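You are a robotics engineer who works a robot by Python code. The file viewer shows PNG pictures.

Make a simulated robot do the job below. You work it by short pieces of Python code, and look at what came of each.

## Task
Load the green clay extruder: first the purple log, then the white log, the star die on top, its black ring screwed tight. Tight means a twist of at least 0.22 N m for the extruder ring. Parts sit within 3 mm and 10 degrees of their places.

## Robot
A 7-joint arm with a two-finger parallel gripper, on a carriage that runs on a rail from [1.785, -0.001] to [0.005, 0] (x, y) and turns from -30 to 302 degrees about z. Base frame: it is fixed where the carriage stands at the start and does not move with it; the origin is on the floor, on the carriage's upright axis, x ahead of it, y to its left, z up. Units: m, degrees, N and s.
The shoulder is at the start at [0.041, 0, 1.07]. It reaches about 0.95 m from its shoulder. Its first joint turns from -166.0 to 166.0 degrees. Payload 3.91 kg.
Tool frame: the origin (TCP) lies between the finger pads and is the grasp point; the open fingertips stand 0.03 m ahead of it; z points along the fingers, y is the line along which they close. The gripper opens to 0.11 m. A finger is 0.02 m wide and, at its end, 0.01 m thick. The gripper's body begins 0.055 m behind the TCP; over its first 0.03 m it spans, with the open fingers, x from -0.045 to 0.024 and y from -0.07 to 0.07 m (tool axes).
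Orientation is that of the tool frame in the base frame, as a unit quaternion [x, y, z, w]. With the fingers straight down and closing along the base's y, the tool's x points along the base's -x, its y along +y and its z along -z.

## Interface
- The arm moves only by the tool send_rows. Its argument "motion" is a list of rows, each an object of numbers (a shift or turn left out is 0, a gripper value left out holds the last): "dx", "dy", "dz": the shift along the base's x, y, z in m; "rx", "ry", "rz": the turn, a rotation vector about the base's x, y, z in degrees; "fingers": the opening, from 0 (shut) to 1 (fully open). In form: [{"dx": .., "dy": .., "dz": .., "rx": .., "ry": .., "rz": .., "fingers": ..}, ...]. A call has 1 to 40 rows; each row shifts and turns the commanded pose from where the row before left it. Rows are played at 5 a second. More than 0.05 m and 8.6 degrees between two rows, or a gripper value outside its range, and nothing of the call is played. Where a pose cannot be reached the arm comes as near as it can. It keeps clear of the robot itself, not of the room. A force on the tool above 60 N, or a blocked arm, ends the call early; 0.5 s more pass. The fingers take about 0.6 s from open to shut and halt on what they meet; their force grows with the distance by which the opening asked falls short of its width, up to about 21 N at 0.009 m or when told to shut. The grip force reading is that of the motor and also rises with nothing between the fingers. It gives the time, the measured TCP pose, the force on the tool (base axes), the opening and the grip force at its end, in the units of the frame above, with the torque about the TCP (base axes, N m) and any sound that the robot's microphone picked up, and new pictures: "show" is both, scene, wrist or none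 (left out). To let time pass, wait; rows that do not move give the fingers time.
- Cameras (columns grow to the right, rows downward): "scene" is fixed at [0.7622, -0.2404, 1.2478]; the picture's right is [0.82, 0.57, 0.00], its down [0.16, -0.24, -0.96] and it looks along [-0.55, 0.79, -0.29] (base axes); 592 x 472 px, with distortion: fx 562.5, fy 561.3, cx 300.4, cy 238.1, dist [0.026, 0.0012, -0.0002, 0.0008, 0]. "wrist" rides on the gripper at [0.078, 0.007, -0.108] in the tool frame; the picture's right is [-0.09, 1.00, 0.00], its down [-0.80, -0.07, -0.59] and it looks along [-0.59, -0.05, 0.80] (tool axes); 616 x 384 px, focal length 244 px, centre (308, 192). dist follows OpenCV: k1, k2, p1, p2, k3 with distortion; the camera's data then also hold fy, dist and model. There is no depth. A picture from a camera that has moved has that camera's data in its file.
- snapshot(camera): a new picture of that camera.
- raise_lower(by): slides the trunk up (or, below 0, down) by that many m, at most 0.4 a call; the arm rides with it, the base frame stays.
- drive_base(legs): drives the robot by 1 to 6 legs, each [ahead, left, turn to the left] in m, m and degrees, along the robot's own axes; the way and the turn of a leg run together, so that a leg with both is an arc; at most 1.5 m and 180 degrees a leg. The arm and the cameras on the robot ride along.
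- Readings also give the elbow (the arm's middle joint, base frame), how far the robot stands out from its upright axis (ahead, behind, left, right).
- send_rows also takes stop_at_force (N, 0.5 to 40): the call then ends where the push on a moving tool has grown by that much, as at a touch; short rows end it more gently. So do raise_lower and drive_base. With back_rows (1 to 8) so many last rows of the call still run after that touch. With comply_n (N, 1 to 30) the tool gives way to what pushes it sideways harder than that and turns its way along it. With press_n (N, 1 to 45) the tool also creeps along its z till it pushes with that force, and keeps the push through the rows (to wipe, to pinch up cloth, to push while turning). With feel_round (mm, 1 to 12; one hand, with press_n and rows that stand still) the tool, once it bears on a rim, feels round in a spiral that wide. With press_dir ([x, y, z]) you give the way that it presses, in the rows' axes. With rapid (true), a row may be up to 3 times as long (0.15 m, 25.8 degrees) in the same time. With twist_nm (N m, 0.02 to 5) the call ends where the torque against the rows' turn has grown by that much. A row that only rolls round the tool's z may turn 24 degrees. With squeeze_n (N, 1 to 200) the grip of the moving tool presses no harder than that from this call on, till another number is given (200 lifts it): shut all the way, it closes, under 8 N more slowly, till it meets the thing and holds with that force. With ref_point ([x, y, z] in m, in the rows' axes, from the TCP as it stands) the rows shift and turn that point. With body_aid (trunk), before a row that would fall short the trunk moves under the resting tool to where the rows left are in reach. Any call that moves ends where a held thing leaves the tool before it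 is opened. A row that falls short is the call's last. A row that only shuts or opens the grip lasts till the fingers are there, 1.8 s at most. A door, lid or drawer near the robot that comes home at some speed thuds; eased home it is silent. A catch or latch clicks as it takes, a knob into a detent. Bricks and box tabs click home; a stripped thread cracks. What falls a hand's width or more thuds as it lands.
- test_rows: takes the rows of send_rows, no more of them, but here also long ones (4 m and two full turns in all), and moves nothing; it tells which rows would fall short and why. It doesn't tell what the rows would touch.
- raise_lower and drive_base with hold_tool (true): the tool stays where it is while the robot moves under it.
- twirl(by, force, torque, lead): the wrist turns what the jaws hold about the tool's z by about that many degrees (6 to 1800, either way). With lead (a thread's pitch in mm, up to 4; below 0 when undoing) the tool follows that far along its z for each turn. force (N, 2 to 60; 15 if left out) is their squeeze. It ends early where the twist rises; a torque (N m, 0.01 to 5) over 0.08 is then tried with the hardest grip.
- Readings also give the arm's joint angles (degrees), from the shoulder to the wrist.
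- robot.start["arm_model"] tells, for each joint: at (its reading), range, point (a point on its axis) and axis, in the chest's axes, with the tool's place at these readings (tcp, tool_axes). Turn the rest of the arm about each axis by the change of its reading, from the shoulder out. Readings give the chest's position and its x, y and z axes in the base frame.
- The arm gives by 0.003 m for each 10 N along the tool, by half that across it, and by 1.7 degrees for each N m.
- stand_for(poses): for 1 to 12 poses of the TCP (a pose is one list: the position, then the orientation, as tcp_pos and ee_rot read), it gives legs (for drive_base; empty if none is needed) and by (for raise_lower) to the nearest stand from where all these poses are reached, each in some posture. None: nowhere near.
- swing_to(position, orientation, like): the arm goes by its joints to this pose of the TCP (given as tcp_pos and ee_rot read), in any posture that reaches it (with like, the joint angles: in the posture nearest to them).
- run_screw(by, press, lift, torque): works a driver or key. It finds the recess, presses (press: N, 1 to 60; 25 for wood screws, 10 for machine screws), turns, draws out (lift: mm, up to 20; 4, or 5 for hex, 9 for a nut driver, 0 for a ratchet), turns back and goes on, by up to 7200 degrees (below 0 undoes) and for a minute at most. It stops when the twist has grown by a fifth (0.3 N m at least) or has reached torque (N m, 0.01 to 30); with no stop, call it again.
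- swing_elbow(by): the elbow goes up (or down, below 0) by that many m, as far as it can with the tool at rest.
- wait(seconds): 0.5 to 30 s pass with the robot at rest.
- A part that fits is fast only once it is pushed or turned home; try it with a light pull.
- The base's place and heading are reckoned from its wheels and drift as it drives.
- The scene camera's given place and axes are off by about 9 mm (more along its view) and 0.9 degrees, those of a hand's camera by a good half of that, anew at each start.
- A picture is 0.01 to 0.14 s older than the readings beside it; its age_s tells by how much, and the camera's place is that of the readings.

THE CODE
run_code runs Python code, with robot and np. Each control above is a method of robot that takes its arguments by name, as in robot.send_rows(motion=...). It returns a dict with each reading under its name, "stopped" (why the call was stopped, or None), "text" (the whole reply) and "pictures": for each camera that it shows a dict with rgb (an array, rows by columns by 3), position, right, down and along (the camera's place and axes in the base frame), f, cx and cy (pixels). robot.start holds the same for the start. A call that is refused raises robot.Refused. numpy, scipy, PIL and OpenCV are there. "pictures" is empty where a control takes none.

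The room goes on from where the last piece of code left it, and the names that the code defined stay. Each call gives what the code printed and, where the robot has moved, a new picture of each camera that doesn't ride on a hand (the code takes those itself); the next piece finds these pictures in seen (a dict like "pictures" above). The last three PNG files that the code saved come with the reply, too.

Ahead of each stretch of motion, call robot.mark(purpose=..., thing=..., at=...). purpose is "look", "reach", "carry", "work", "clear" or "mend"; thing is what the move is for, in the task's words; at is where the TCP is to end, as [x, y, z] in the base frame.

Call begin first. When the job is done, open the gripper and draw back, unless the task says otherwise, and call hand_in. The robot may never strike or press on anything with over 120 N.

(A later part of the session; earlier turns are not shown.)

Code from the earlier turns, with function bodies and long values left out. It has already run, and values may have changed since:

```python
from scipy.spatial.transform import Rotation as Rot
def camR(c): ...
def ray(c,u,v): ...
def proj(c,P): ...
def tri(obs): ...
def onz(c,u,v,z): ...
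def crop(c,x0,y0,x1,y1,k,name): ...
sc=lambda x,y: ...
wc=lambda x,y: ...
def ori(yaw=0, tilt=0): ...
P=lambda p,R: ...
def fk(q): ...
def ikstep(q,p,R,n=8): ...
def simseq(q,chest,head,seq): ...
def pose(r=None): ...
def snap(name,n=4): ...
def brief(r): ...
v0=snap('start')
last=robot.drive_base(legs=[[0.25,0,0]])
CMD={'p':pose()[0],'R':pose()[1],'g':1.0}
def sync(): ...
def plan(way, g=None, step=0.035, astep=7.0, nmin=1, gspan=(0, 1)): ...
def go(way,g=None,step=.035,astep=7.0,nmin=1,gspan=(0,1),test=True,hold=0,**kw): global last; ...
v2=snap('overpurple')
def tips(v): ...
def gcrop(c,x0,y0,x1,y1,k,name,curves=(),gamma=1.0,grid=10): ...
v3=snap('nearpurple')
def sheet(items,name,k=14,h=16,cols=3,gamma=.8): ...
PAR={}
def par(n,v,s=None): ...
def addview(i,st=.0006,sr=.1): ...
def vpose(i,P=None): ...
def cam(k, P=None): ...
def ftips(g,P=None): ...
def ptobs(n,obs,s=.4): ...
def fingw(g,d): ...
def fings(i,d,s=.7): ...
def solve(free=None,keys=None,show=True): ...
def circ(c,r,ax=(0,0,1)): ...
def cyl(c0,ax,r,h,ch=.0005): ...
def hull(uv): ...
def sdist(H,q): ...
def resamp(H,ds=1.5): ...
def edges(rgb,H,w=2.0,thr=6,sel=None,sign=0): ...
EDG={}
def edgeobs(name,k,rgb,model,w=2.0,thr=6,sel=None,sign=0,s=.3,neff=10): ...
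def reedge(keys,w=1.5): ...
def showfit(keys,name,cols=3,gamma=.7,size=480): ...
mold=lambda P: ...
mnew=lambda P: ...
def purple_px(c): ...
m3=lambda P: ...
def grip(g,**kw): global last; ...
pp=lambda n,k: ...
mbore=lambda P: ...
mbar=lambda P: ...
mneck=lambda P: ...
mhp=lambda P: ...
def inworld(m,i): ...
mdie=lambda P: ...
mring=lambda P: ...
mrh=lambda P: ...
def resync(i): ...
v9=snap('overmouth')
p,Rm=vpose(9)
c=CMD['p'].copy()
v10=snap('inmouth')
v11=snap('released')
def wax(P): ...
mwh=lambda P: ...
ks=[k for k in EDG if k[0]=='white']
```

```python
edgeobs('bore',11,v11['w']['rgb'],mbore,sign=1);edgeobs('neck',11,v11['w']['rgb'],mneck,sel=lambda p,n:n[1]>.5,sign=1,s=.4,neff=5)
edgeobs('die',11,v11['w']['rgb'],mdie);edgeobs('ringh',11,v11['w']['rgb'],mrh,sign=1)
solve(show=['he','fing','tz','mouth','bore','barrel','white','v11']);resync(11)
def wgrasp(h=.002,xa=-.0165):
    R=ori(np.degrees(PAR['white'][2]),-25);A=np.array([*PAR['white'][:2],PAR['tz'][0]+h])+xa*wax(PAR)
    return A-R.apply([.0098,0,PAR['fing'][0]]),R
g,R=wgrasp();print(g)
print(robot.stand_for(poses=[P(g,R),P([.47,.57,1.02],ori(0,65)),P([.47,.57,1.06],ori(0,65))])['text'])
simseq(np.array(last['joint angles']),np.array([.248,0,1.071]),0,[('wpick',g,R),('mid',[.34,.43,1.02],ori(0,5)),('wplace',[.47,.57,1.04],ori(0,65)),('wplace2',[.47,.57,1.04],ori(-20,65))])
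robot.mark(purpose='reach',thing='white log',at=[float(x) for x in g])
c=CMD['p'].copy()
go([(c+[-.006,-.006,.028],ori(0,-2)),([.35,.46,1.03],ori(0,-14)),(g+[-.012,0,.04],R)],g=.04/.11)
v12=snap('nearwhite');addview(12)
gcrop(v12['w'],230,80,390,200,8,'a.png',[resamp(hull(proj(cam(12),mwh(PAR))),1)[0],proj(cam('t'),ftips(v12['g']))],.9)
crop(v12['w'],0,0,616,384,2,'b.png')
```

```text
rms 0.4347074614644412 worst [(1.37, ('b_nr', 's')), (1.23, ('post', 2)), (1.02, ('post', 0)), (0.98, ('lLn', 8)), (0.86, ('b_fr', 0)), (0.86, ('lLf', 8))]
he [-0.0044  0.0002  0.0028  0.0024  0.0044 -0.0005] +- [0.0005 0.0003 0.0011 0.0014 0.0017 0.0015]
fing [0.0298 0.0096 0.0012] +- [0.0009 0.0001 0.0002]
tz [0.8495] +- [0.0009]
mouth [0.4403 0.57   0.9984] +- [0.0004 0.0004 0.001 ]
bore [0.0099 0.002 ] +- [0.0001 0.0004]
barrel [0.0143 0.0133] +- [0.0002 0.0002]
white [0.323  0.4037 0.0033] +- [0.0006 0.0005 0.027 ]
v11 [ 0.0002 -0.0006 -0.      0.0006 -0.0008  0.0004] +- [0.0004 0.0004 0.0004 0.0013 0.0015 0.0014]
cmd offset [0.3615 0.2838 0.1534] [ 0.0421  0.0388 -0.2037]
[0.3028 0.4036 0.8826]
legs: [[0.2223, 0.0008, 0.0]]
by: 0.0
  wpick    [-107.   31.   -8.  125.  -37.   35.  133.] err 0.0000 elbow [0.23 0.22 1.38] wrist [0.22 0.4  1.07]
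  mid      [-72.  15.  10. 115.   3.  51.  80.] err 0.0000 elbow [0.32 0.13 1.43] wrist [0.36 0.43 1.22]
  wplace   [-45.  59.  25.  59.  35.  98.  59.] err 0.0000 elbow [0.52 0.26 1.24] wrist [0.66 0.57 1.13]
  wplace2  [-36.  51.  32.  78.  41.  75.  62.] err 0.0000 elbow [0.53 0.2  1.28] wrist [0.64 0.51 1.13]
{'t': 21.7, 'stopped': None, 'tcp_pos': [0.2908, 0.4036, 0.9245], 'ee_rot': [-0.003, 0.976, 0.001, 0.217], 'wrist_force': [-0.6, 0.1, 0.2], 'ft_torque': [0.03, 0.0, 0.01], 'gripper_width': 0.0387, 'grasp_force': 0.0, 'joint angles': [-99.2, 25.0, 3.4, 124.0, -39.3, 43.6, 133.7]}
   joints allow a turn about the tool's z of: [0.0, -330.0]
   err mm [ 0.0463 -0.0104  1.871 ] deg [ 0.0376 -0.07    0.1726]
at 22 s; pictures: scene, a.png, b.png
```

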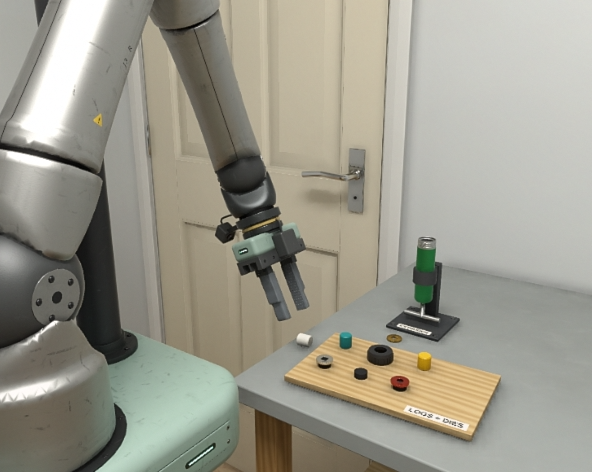

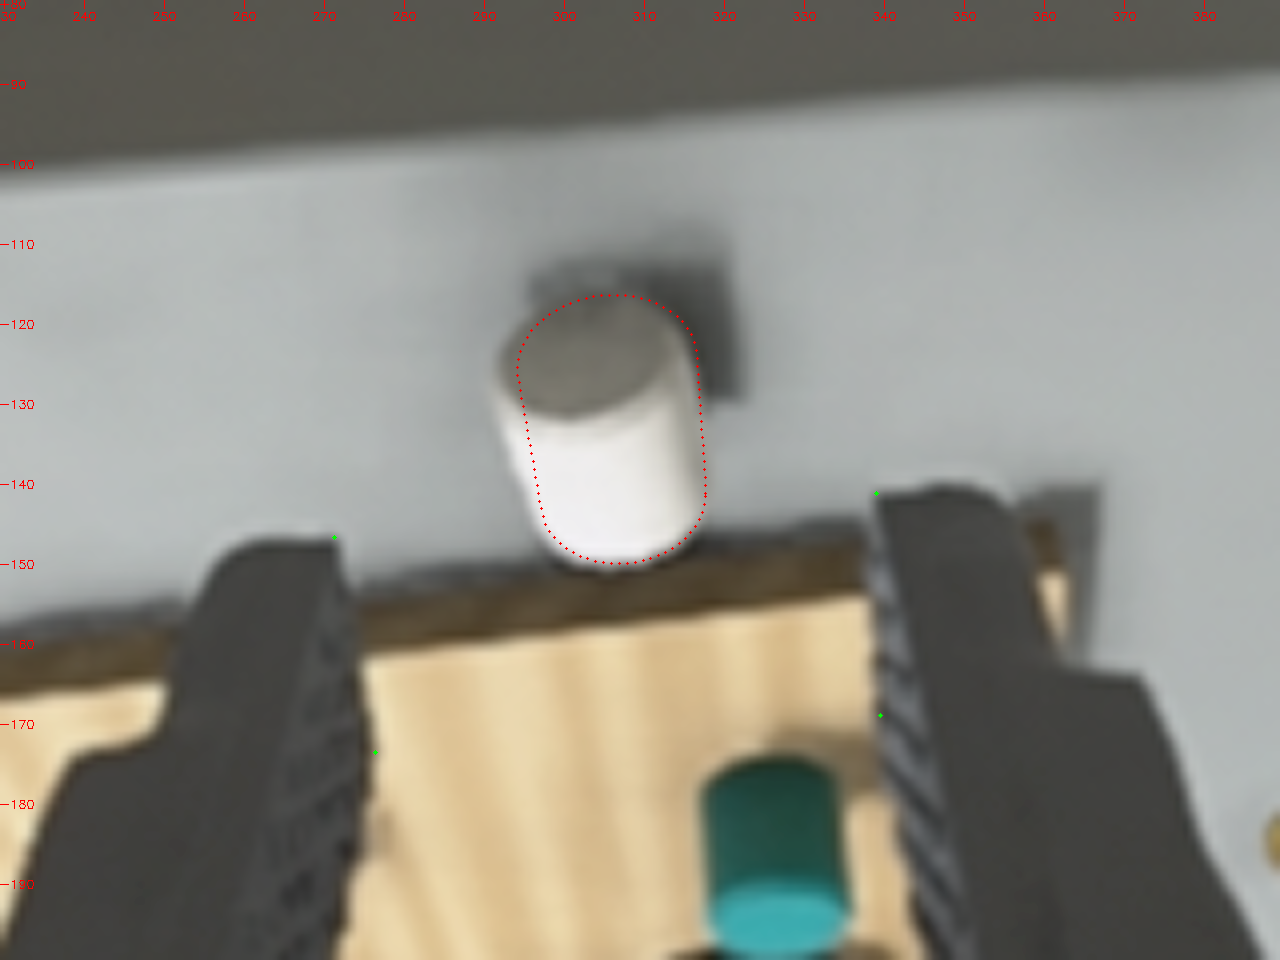

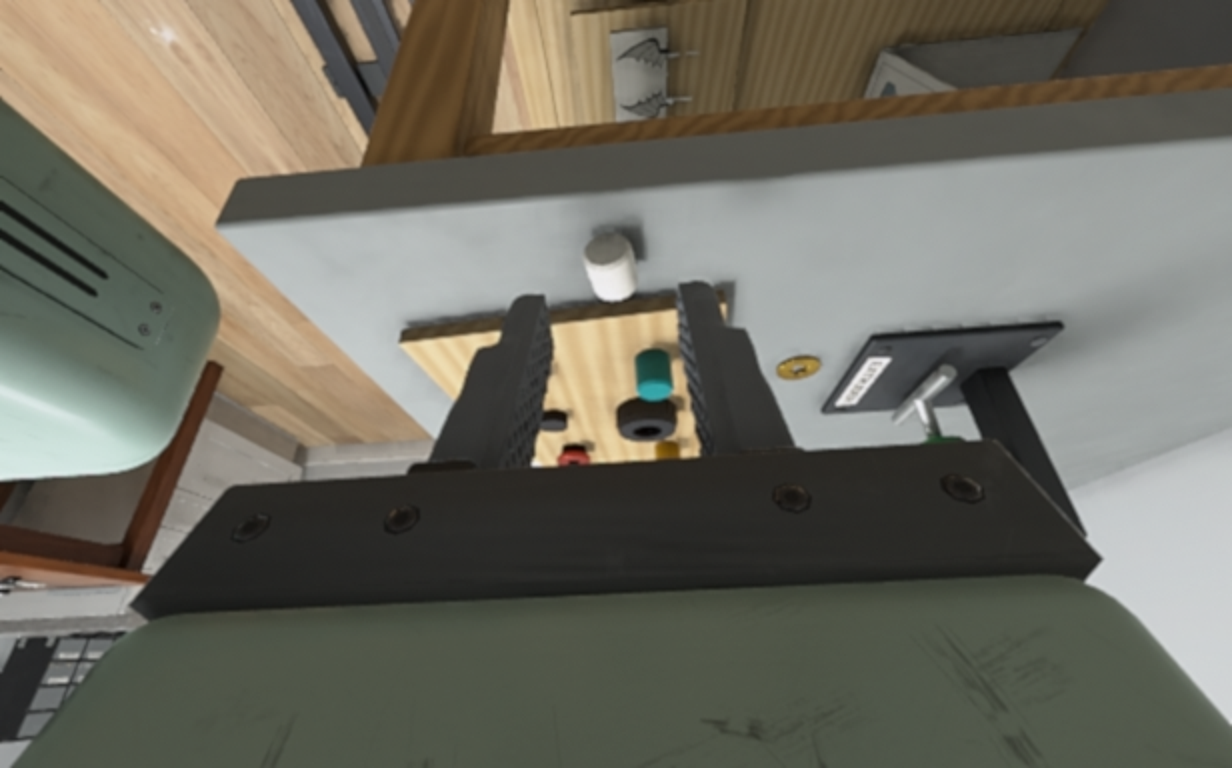

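```python
par('wlog',[.009,.0197],[.0001,.0003]);PAR['white']+=[0,-.001,.08]
mwf=lambda P:circ(np.array([*P['white'][:2],P['tz'][0]+.009])-wax(P)*(P['wlog'][1]/2-.0002),P['wlog'][0]-.0003,wax(P))
edgeobs('white',12,v12['w']['rgb'],mwh,sign=-1,sel=lambda p,n:p[1]>129 or (n[0]>.7 and p[1]>119))
edgeobs('whitef',12,v12['w']['rgb'],mwf,sign=1,sel=lambda p,n:n[1]>-.5 and n[0]<.6,s=.5)
for k,im in[('s',v11['s']),(2,v2['w']),(3,v3['w'])]: edgeobs('white',k,im['rgb'],mwh,s=.4,sel=(lambda p,n:n[1]<.4) if k=='s' else (lambda p,n:n[1]>-.5))
edgeobs('die',12,v12['w']['rgb'],mdie);edgeobs('ring',12,v12['w']['rgb'],mring,sign=1,sel=lambda p,n:n[1]>-.1)
ks=[k for k in EDG if k[0] in('white','whitef') or k[1]==12]
solve(show=[]);reedge(ks);solve(show=['he','fing','tz','mouth','white','wlog','v12']);showfit(ks,'a.png');print(np.degrees(PAR['white'][2]),vpose(12)[0],wgrasp()[0])
gcrop(v12['s'],265,290,330,355,16,'b.png',[proj(cam('s'),vpose(12)[0]+ftips(v12['g'])@vpose(12)[1].T)],.8,5)
```

```text
rms 0.4551325198636854 worst [(1.39, ('b_nr', 's')), (1.25, ('post', 2)), (1.05, ('post', 0)), (0.91, ('whitef', 12)), (0.9, ('lLf', 8)), (0.9, ('white', 12))]
rms 0.44987767048031907 worst [(1.39, ('b_nr', 's')), (1.24, ('post', 2)), (1.06, ('post', 0)), (1.02, ('whitef', 12)), (0.89, ('lLn', 8)), (0.89, ('lLf', 8))]
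he [-0.0045  0.0001  0.0034  0.0025  0.0042 -0.001 ] +- [0.0005 0.0003 0.0011 0.0013 0.0015 0.0014]
fing [0.0302 0.0096 0.0012] +- [0.0008 0.0001 0.0002]
tz [0.8491] +- [0.0008]
mouth [0.44   0.5701 0.9981] +- [0.0004 0.0004 0.001 ]
white [0.3228 0.403  0.0532] +- [0.0005 0.0004 0.0126]
wlog [0.0089 0.0197] +- [0.0001 0.0002]
v12 [ 0.0007  0.0003 -0.0003 -0.0006 -0.0002  0.0001] +- [0.0006 0.0004 0.0004 0.0015 0.0015 0.0014]
3.0464587788610547 [0.2911 0.4041 0.9233] [0.3024 0.4019 0.8827]
at 22 s; pictures: a.png, b.png
```

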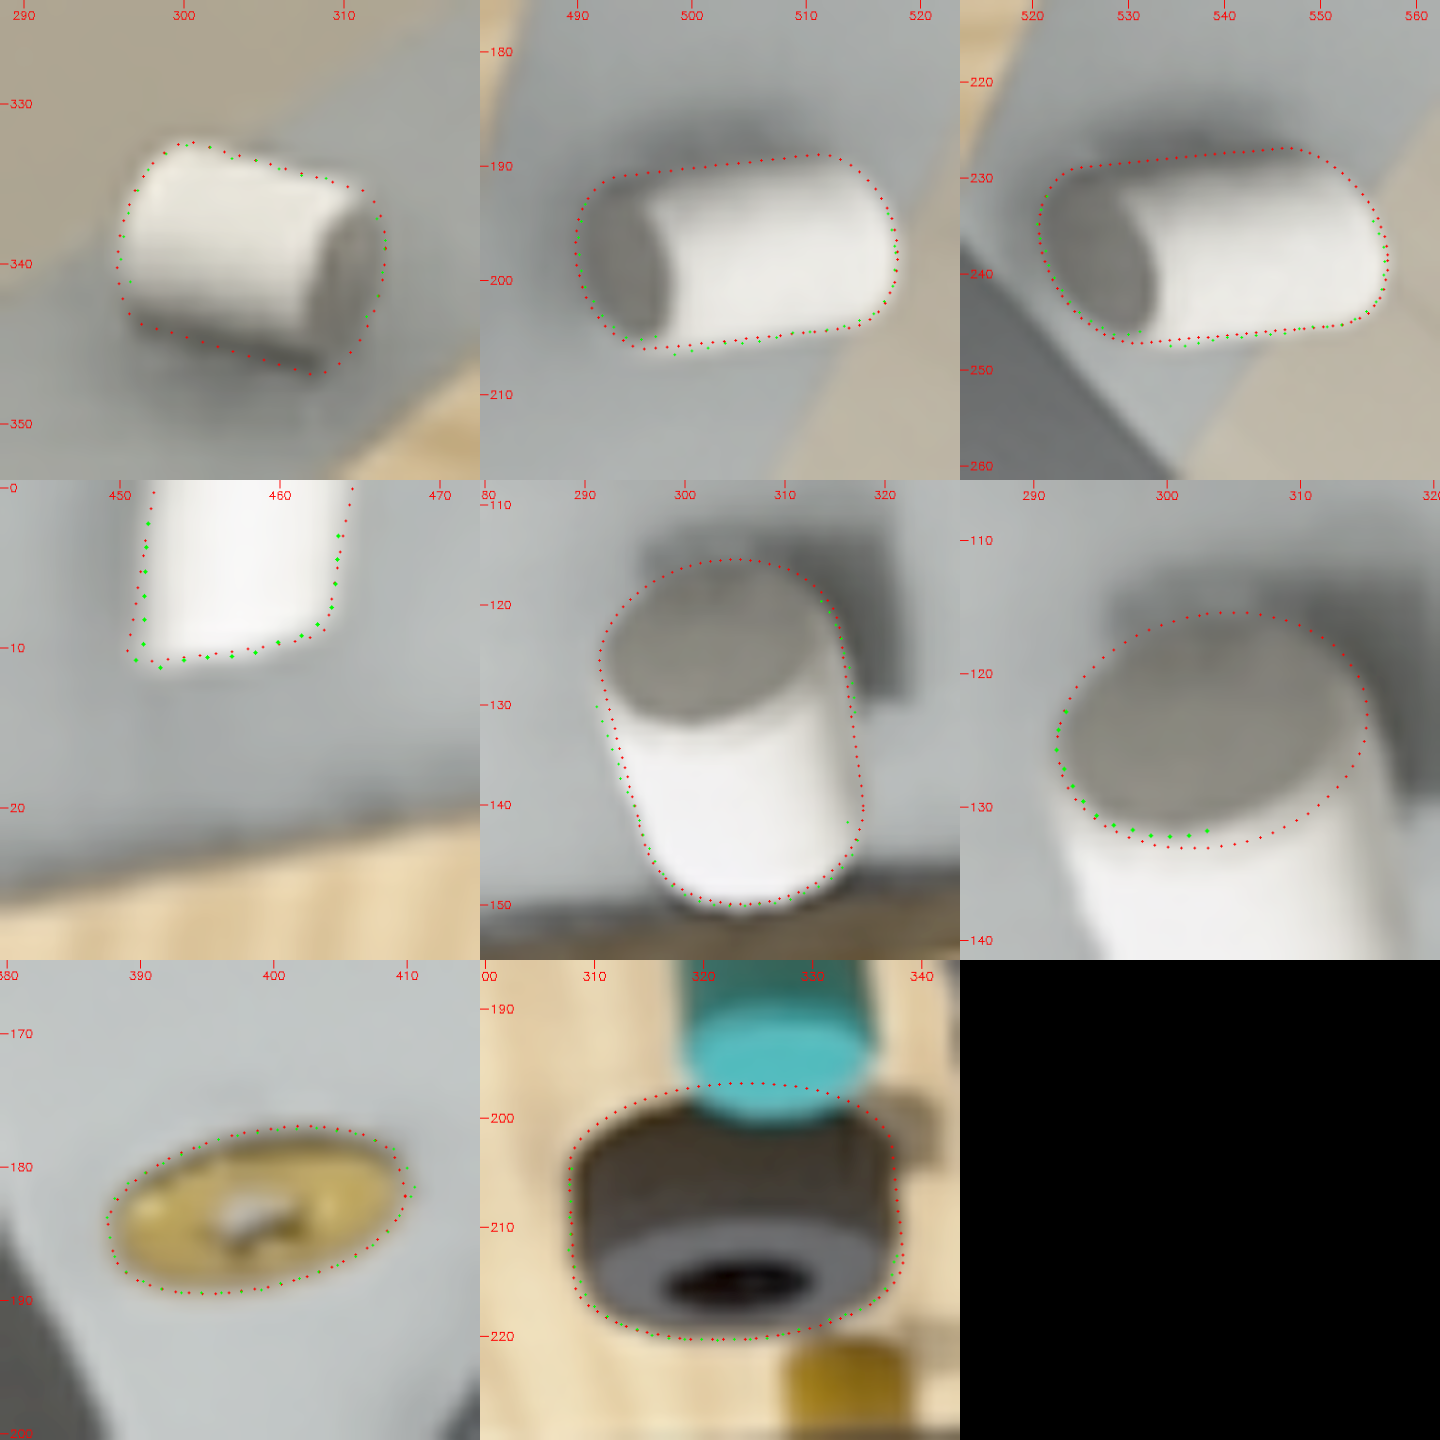

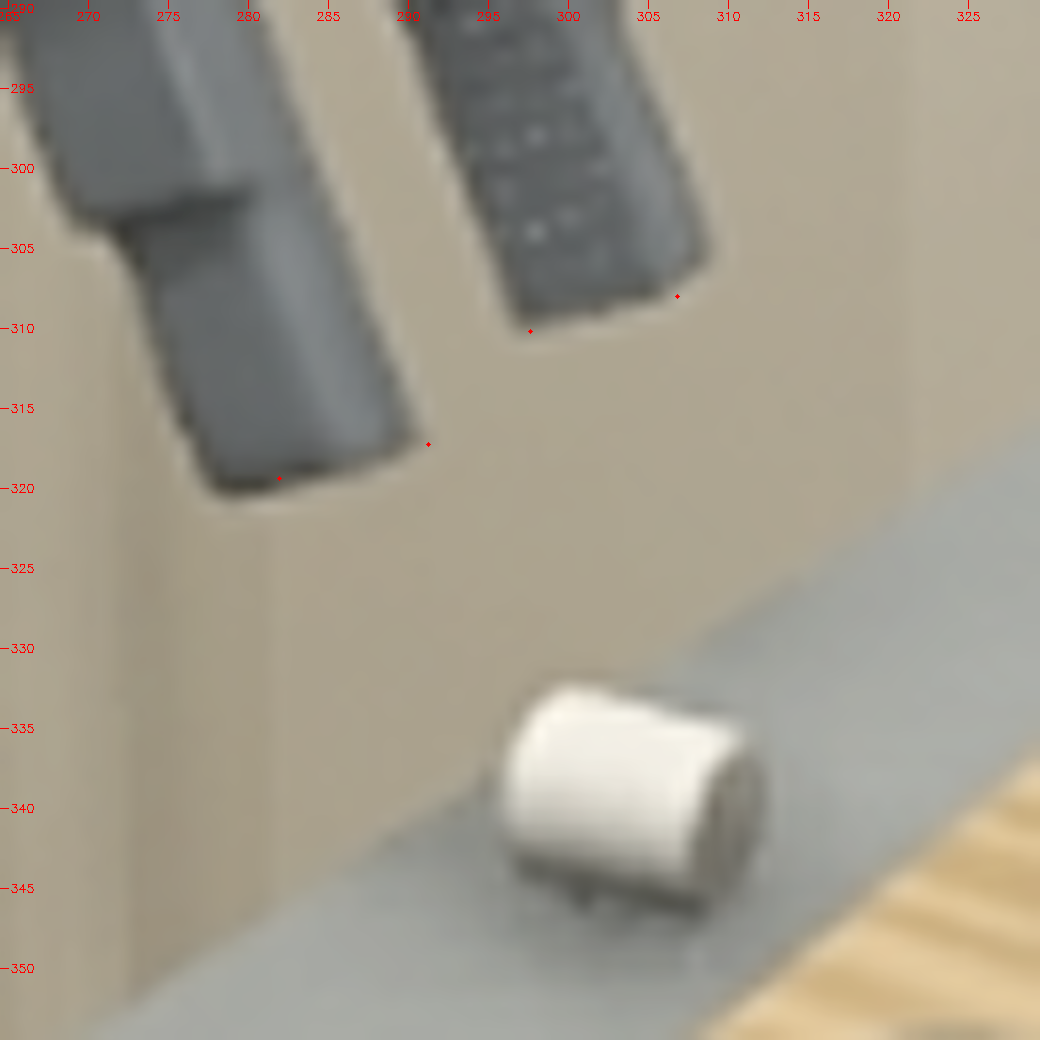

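```python
fings(12,{1:(290.8,317.5),2:(296.7,310.3)},.5)
resync(12);PAR['white'][2]=np.radians(3.6)
g,R=wgrasp(.0016,-.016)
go([(g+[-.001,0,.010],R),(g,R)],g=.03/.11,step=.005,stop_at_force=3)
v13=snap('atwhite');addview(13)
gcrop(v13['w'],250,110,370,200,10,'a.png',[resamp(hull(proj(cam(13),mwh(PAR))),1)[0],proj(cam('t'),ftips(v13['g']))],.9)
gcrop(v13['s'],275,310,330,360,18,'b.png',[proj(cam('s'),vpose(13)[0]+ftips(v13['g'])@vpose(13)[1].T)],.8,5)
```

```text
cmd offset [0.3467 0.484  0.7027] [-0.0171 -0.0632  0.1837]
{'t': 24.2, 'stopped': None, 'tcp_pos': [0.3024, 0.4016, 0.884], 'ee_rot': [-0.033, 0.976, 0.007, 0.216], 'wrist_force': [0.6, -0.4, -0.2], 'ft_torque': [0.0, 0.01, 0.0], 'gripper_width': 0.0296, 'grasp_force': 0.0, 'joint angles': [-99.9, 29.6, 0.8, 126.1, -45.6, 36.6, 136.7]}
   joints allow a turn about the tool's z of: [0.0, -330.0]
   err mm [-0.5145 -0.1428  1.7264] deg [-0.0366  0.0407  0.2655]
at 24 s; pictures: scene, a.png, b.png
```

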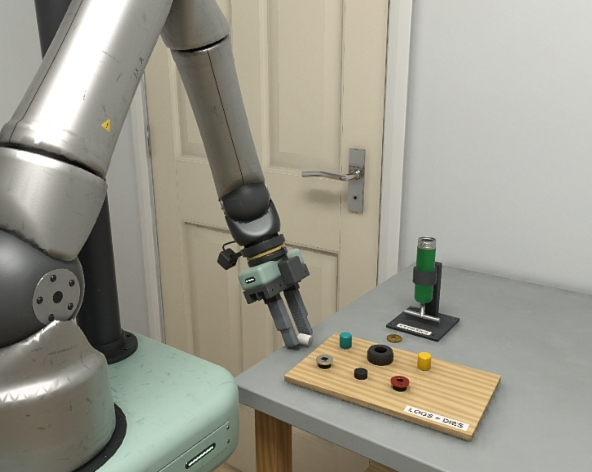

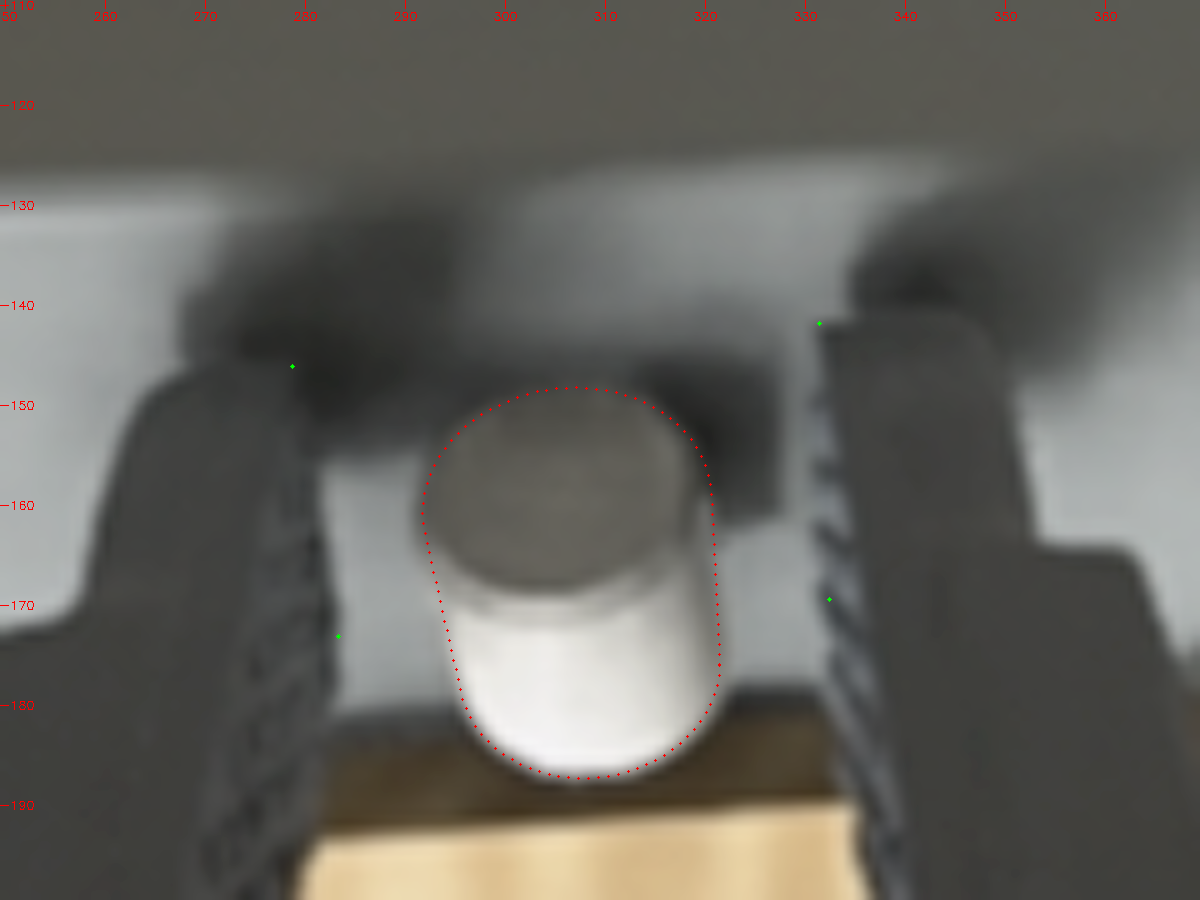

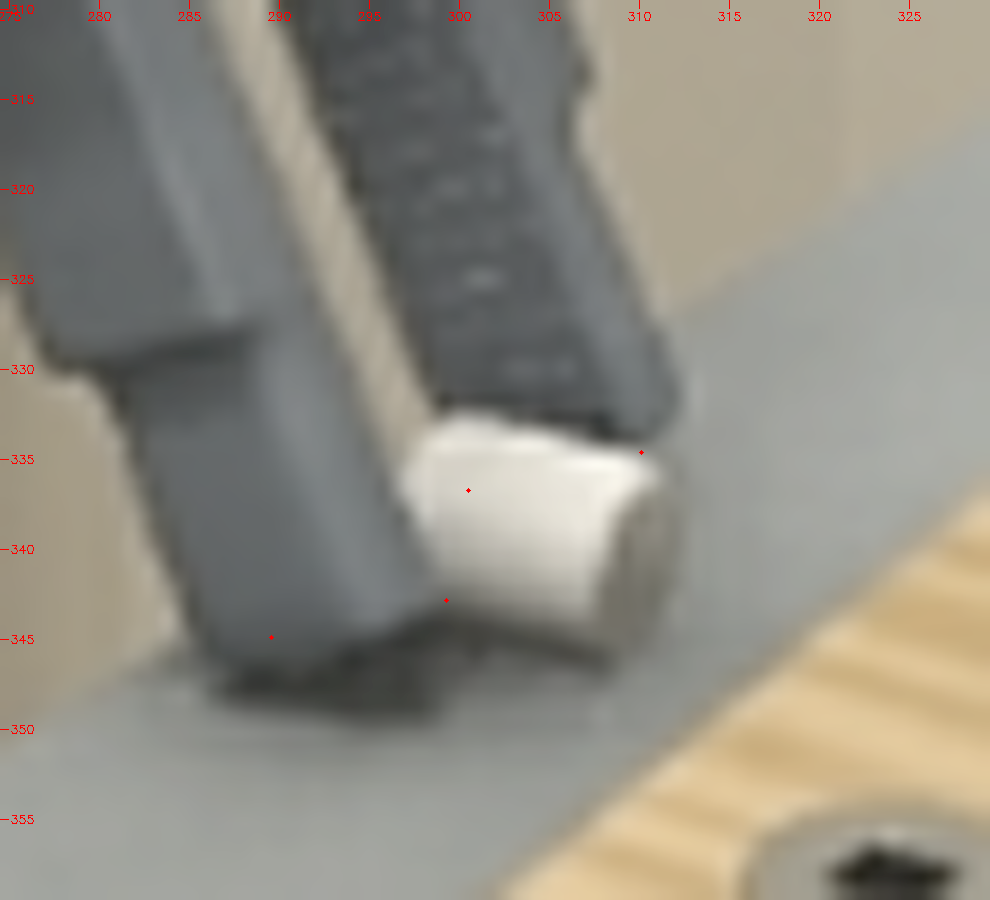

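```python
p,Rm=vpose(13);T=p+ftips(.018)@Rm.T;print((T-[*PAR['white'][:2],PAR['tz'][0]])*1000)
last=robot.send_rows(motion=[{'dx':.001,'dz':-.0008,'fingers':.024/.11},{'fingers':0.}],squeeze_n=8);brief(last);CMD['g']=0;CMD['p']=CMD['p']+[.001,0,-.0008]
v14=snap('heldwhite');addview(14)
gcrop(v14['w'],250,110,370,200,10,'a.png',[resamp(hull(proj(cam(14),mwh(PAR))),1)[0],proj(cam('t'),ftips(v14['g']))],.9)
gcrop(v14['s'],275,310,330,360,18,'b.png',[proj(cam('s'),vpose(14)[0]+ftips(v14['g'])@vpose(14)[1].T)],.8,5)
```

```text
[[-15.8007 -11.146    2.5826]
 [  1.6301  -9.962   10.731 ]
 [-17.1608   9.1582   2.5418]
 [  0.27    10.3422  10.6902]]
{'t': 25.3, 'stopped': None, 'tcp_pos': [0.3035, 0.4016, 0.883], 'ee_rot': [-0.032, 0.976, 0.007, 0.216], 'wrist_force': [0.1, -0.4, -0.2], 'ft_torque': [0.02, -0.05, 0.01], 'gripper_width': 0.0174, 'grasp_force': 7.0, 'joint angles': [-99.8, 29.8, 0.6, 126.2, -45.9, 36.3, 136.9]}
   joints allow a turn about the tool's z of: [0.0, -330.0]
at 25 s; pictures: scene, a.png, b.png
```

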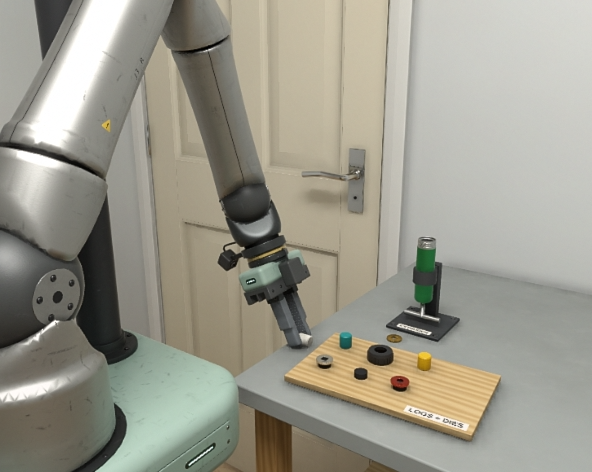

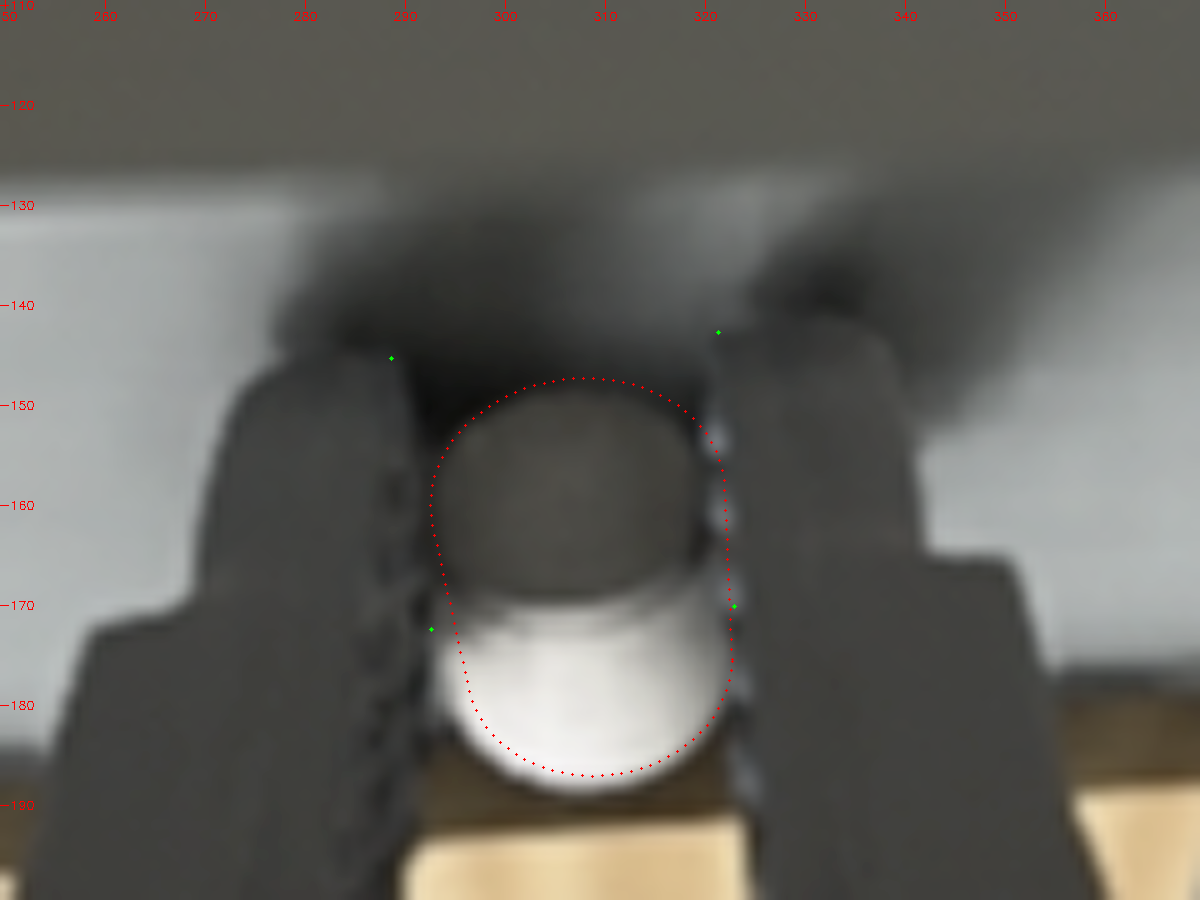

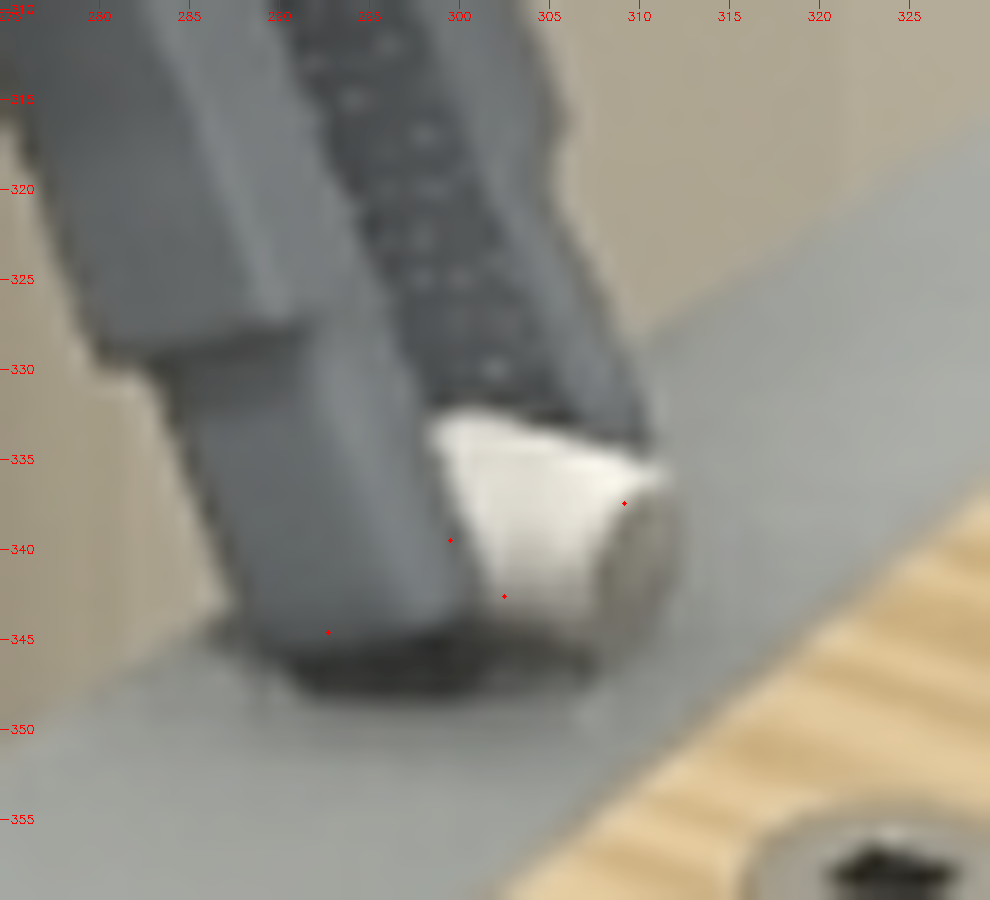

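```python
p,Rm=vpose(14);hc=Rm.T@(np.array([*PAR['white'][:2],PAR['tz'][0]+.009])-p);print(hc)
par('hw',[hc[0]-.0005,0,hc[2],np.radians(65),0],[.0015,.0004,.001,.03,.02])
def hwax(P): a,b=P['hw'][3:];v=np.array([-np.sin(a),b,np.cos(a)]);return v/np.linalg.norm(v)
hwb=lambda P:P['hw'][:3]+hwax(P)*P['wlog'][1]/2
mhw=lambda P:cyl(hwb(P),-hwax(P),*P['wlog'])
Rw=ori(-15,65);print(Rw.apply(hwax(PAR)))
tw=PAR['mouth']-Rw.apply(hwb(PAR));print(tw)
way=[([.306,.404,.925],ori(3,-21)),([.385,.47,1.04],ori(-6,25)),(tw+[0,0,.03],Rw)]
go(way+[(tw+[0,0,-.008],Rw)],test='only')
```

```text
[-0.0064  0.0007  0.0293]
[-0.  0. -1.]
[0.4628 0.564  1.0266]
NOT MOVED; test: 18 every row is in reach
at 25 s; pictures: scene
```

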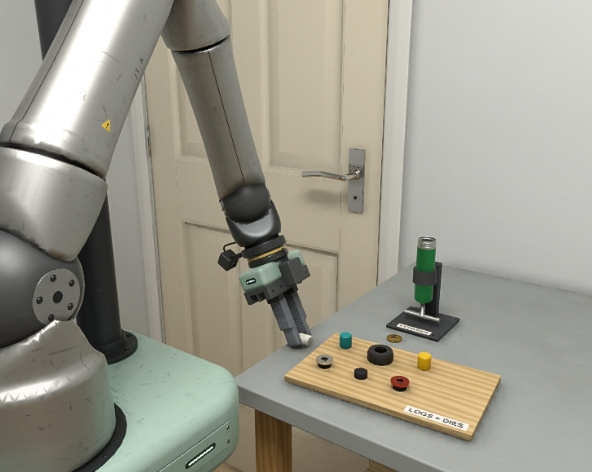

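```python
def boxpts(x,y,z): return np.array(np.meshgrid(np.linspace(*x,6),np.linspace(*y,9),np.linspace(*z,6))).reshape(3,-1).T
HP=np.vstack([boxpts((-.045,.03),(-.075,.075),(-.12,-.05)),boxpts((-.065,-.03),(-.04,.04),(-.11,-.05)),boxpts((-.012,.012),(-.03,.03),(-.05,.042))])
def clear(way):
    rows,_,_=plan(way);p,R=CMD['p'].copy(),CMD['R'];out=[]
    for r in rows:
        p=p+[r['dx'],r['dy'],r['dz']];R=Rot.from_rotvec([r['rx'],r['ry'],r['rz']],degrees=True)*R
        Q=p+R.apply(HP)-PAR['mouth'];d=np.hypot(np.maximum(np.hypot(Q[:,0],Q[:,1])-.018,0),np.maximum(Q[:,2],0));out.append(d.min())
    return np.round(np.array(out)*1000)
way=[([.306,.404,.925],ori(3,-21)),([.385,.47,1.05],ori(-6,25)),(tw+[0,0,.022],Rw)]
cl=clear(way);print(cl);assert cl.min()>12
robot.mark(purpose='carry',thing='white log',at=[float(x) for x in tw+[0,0,-.007]])
go(way,step=.03,astep=6.5)
v15=snap('whiteover');addview(15)
gcrop(v15['w'],250,130,370,240,10,'a.png',[resamp(hull(proj(cam('t'),mhw(PAR))),1)[0],resamp(hull(proj(cam(15),mbore(PAR))),1)[0]],.9)
gcrop(v15['s'],405,200,460,260,18,'b.png',[resamp(hull(proj(cam('s'),inworld(mhw,15)(PAR))),1)[0],proj(cam('s'),vpose(15)[0]+ftips(v15['g'])@vpose(15)[1].T)],1,5)
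crop(v15['w'],0,0,616,384,2,'c.png')
```

```text
[132. 127. 118. 107.  98.  91.  88.  86.  73.  57.  40.  26.  17.  18.  20.  22.]
{'t': 30.0, 'stopped': None, 'tcp_pos': [0.461, 0.562, 1.0488], 'ee_rot': [0.111, 0.836, 0.07, -0.533], 'wrist_force': [-0.7, -0.2, 0.2], 'ft_torque': [0.02, 0.01, -0.01], 'gripper_width': 0.0174, 'grasp_force': 7.3, 'joint angles': [-41.2, 49.3, 24.8, 76.6, 43.9, 81.7, 59.5]}
   joints allow a turn about the tool's z of: [120.0, -290.0]
   err mm [-1.7931 -1.9693  0.2307] deg [-0.0633  0.0482 -0.0795]
at 30 s; pictures: scene, a.png, b.png, c.png
```

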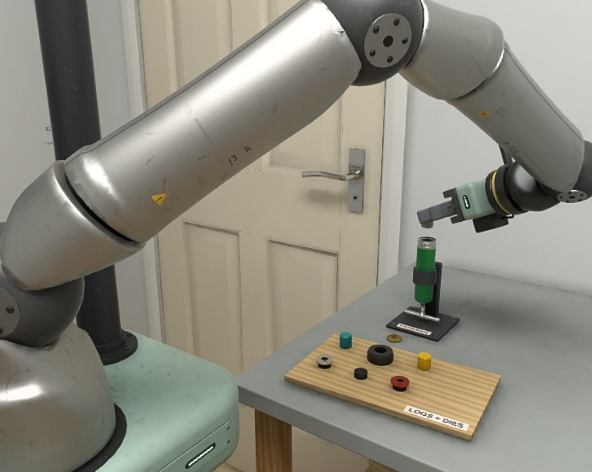

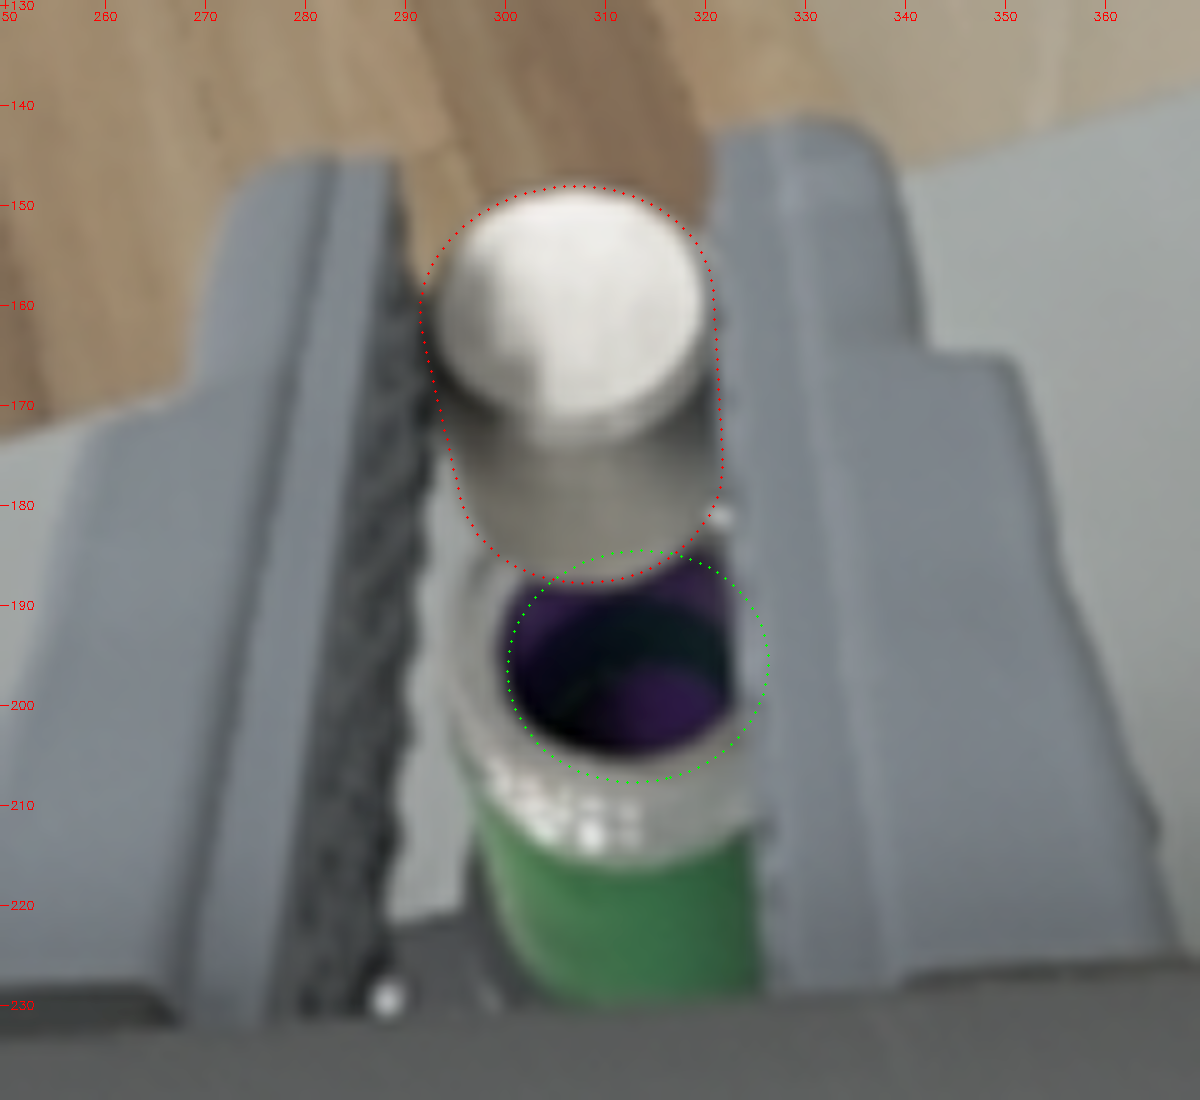

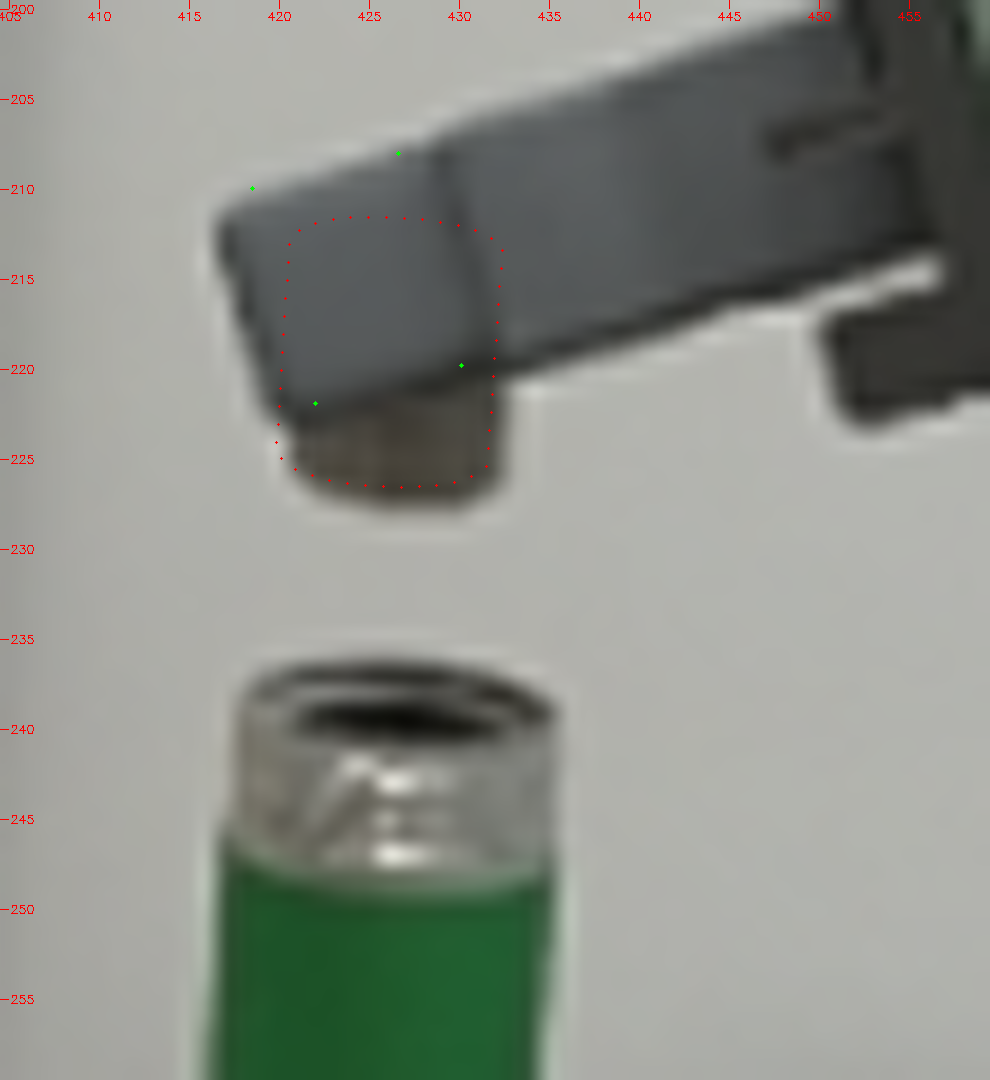

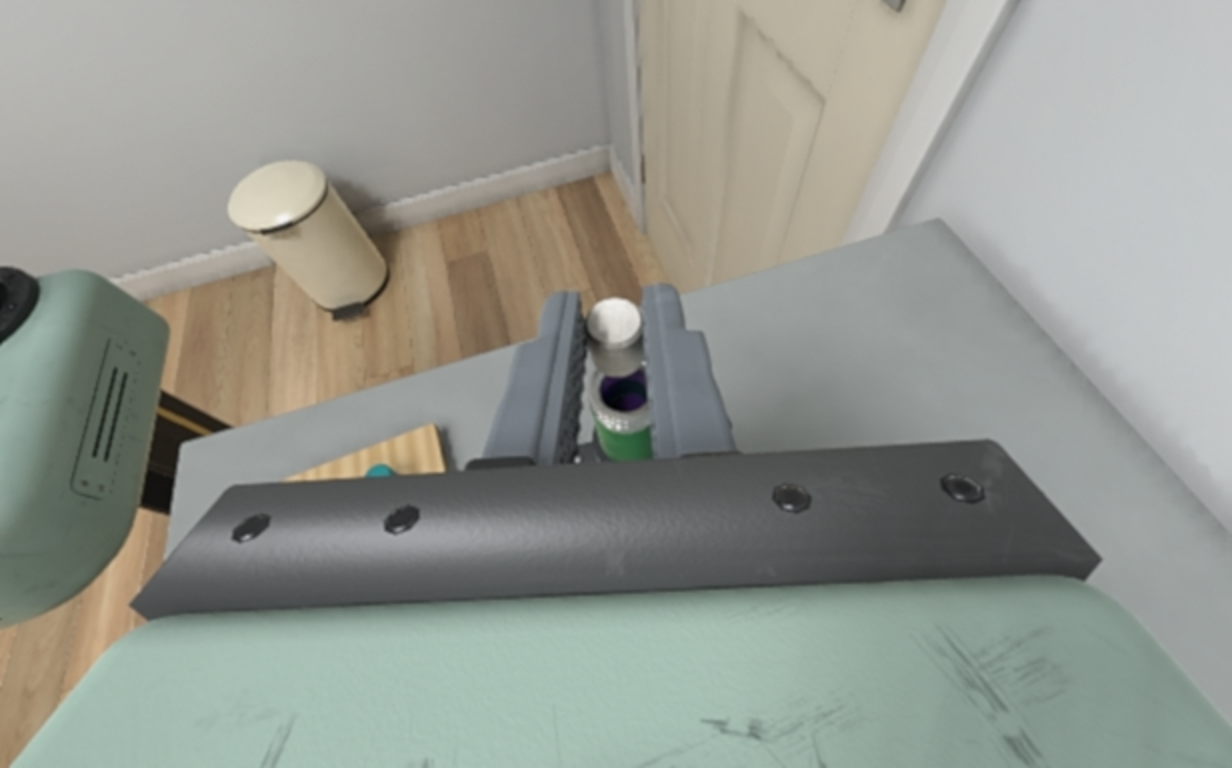

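```python
addview(15,.001,.15)
edgeobs('bore',15,v15['w']['rgb'],mbore,w=3,sign=1,sel=lambda p,n:p[1]>190 and p[0]<321)
edgeobs('hw','t',v15['w']['rgb'],mhw,sign=-1,sel=lambda p,n:n[1]<-.6 or (n[1]>.7 and 304<p[0]<318))
edgeobs('hwb','t',v14['w']['rgb'],mhw,sign=-1,sel=lambda p,n:n[1]>.5)
edgeobs('hw15','s',v15['s']['rgb'],inworld(mhw,15),sign=1,sel=lambda p,n:p[1]>224.5 or (p[0]>430 and p[1]>222),neff=8)
edgeobs('bar2','s',v15['s']['rgb'],mbar,sel=lambda p,n:abs(n[0])>.98 and p[1]<261)
ks=[('bore',15),('hw','t'),('hwb','t'),('hw15','s')]
solve(show=[]);reedge(ks);solve(show=['he','fing','tz','mouth','hw','v15']);showfit(ks,'a.png',2)
p,Rm=vpose(15);print('log bottom - mouth mm',(p+Rm@hwb(PAR)-PAR['mouth'])*1000,p,'axis',Rm@hwax(PAR));print((p+ftips(.0174)@Rm.T-PAR['mouth'])*1000)
```

```text
rms 0.44873772608109136 worst [(1.4, ('b_nr', 's')), (1.23, ('post', 2)), (1.08, ('whitef', 12)), (1.06, ('post', 0)), (0.9, ('lLn', 8)), (0.89, ('fs', 12))]
rms 0.4494820703613446 worst [(1.4, ('b_nr', 's')), (1.23, ('post', 2)), (1.07, ('whitef', 12)), (1.06, ('post', 0)), (0.89, ('lLn', 8)), (0.89, ('fs', 12))]
he [-0.0046  0.0001  0.003   0.0023  0.0043 -0.0011] +- [0.0005 0.0003 0.0008 0.0013 0.0015 0.0014]
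fing [0.0297 0.0096 0.0012] +- [0.0006 0.0001 0.0002]
tz [0.8496] +- [0.0006]
mouth [0.4399 0.5701 0.9986] +- [0.0004 0.0004 0.0007]
hw [-0.0076 -0.      0.0291  1.1345 -0.0046] +- [0.0004 0.0001 0.0007 0.0221 0.0146]
v15 [ 0.0009  0.0004 -0.0006  0.0001 -0.0002 -0.0001] +- [0.0007 0.0004 0.0008 0.0026 0.0026 0.0026]
log bottom - mouth mm [-1.1819 -0.7608 20.3386] [0.4611 0.5634 1.048 ] axis [-0.0011 -0.0055 -1.    ]
[[-11.2956  -8.1587  45.5558]
 [ -3.4265 -10.2867  28.0899]
 [ -6.1841  10.8898  45.5379]
 [  1.6851   8.7617  28.072 ]]
at 30 s; pictures: a.png
```

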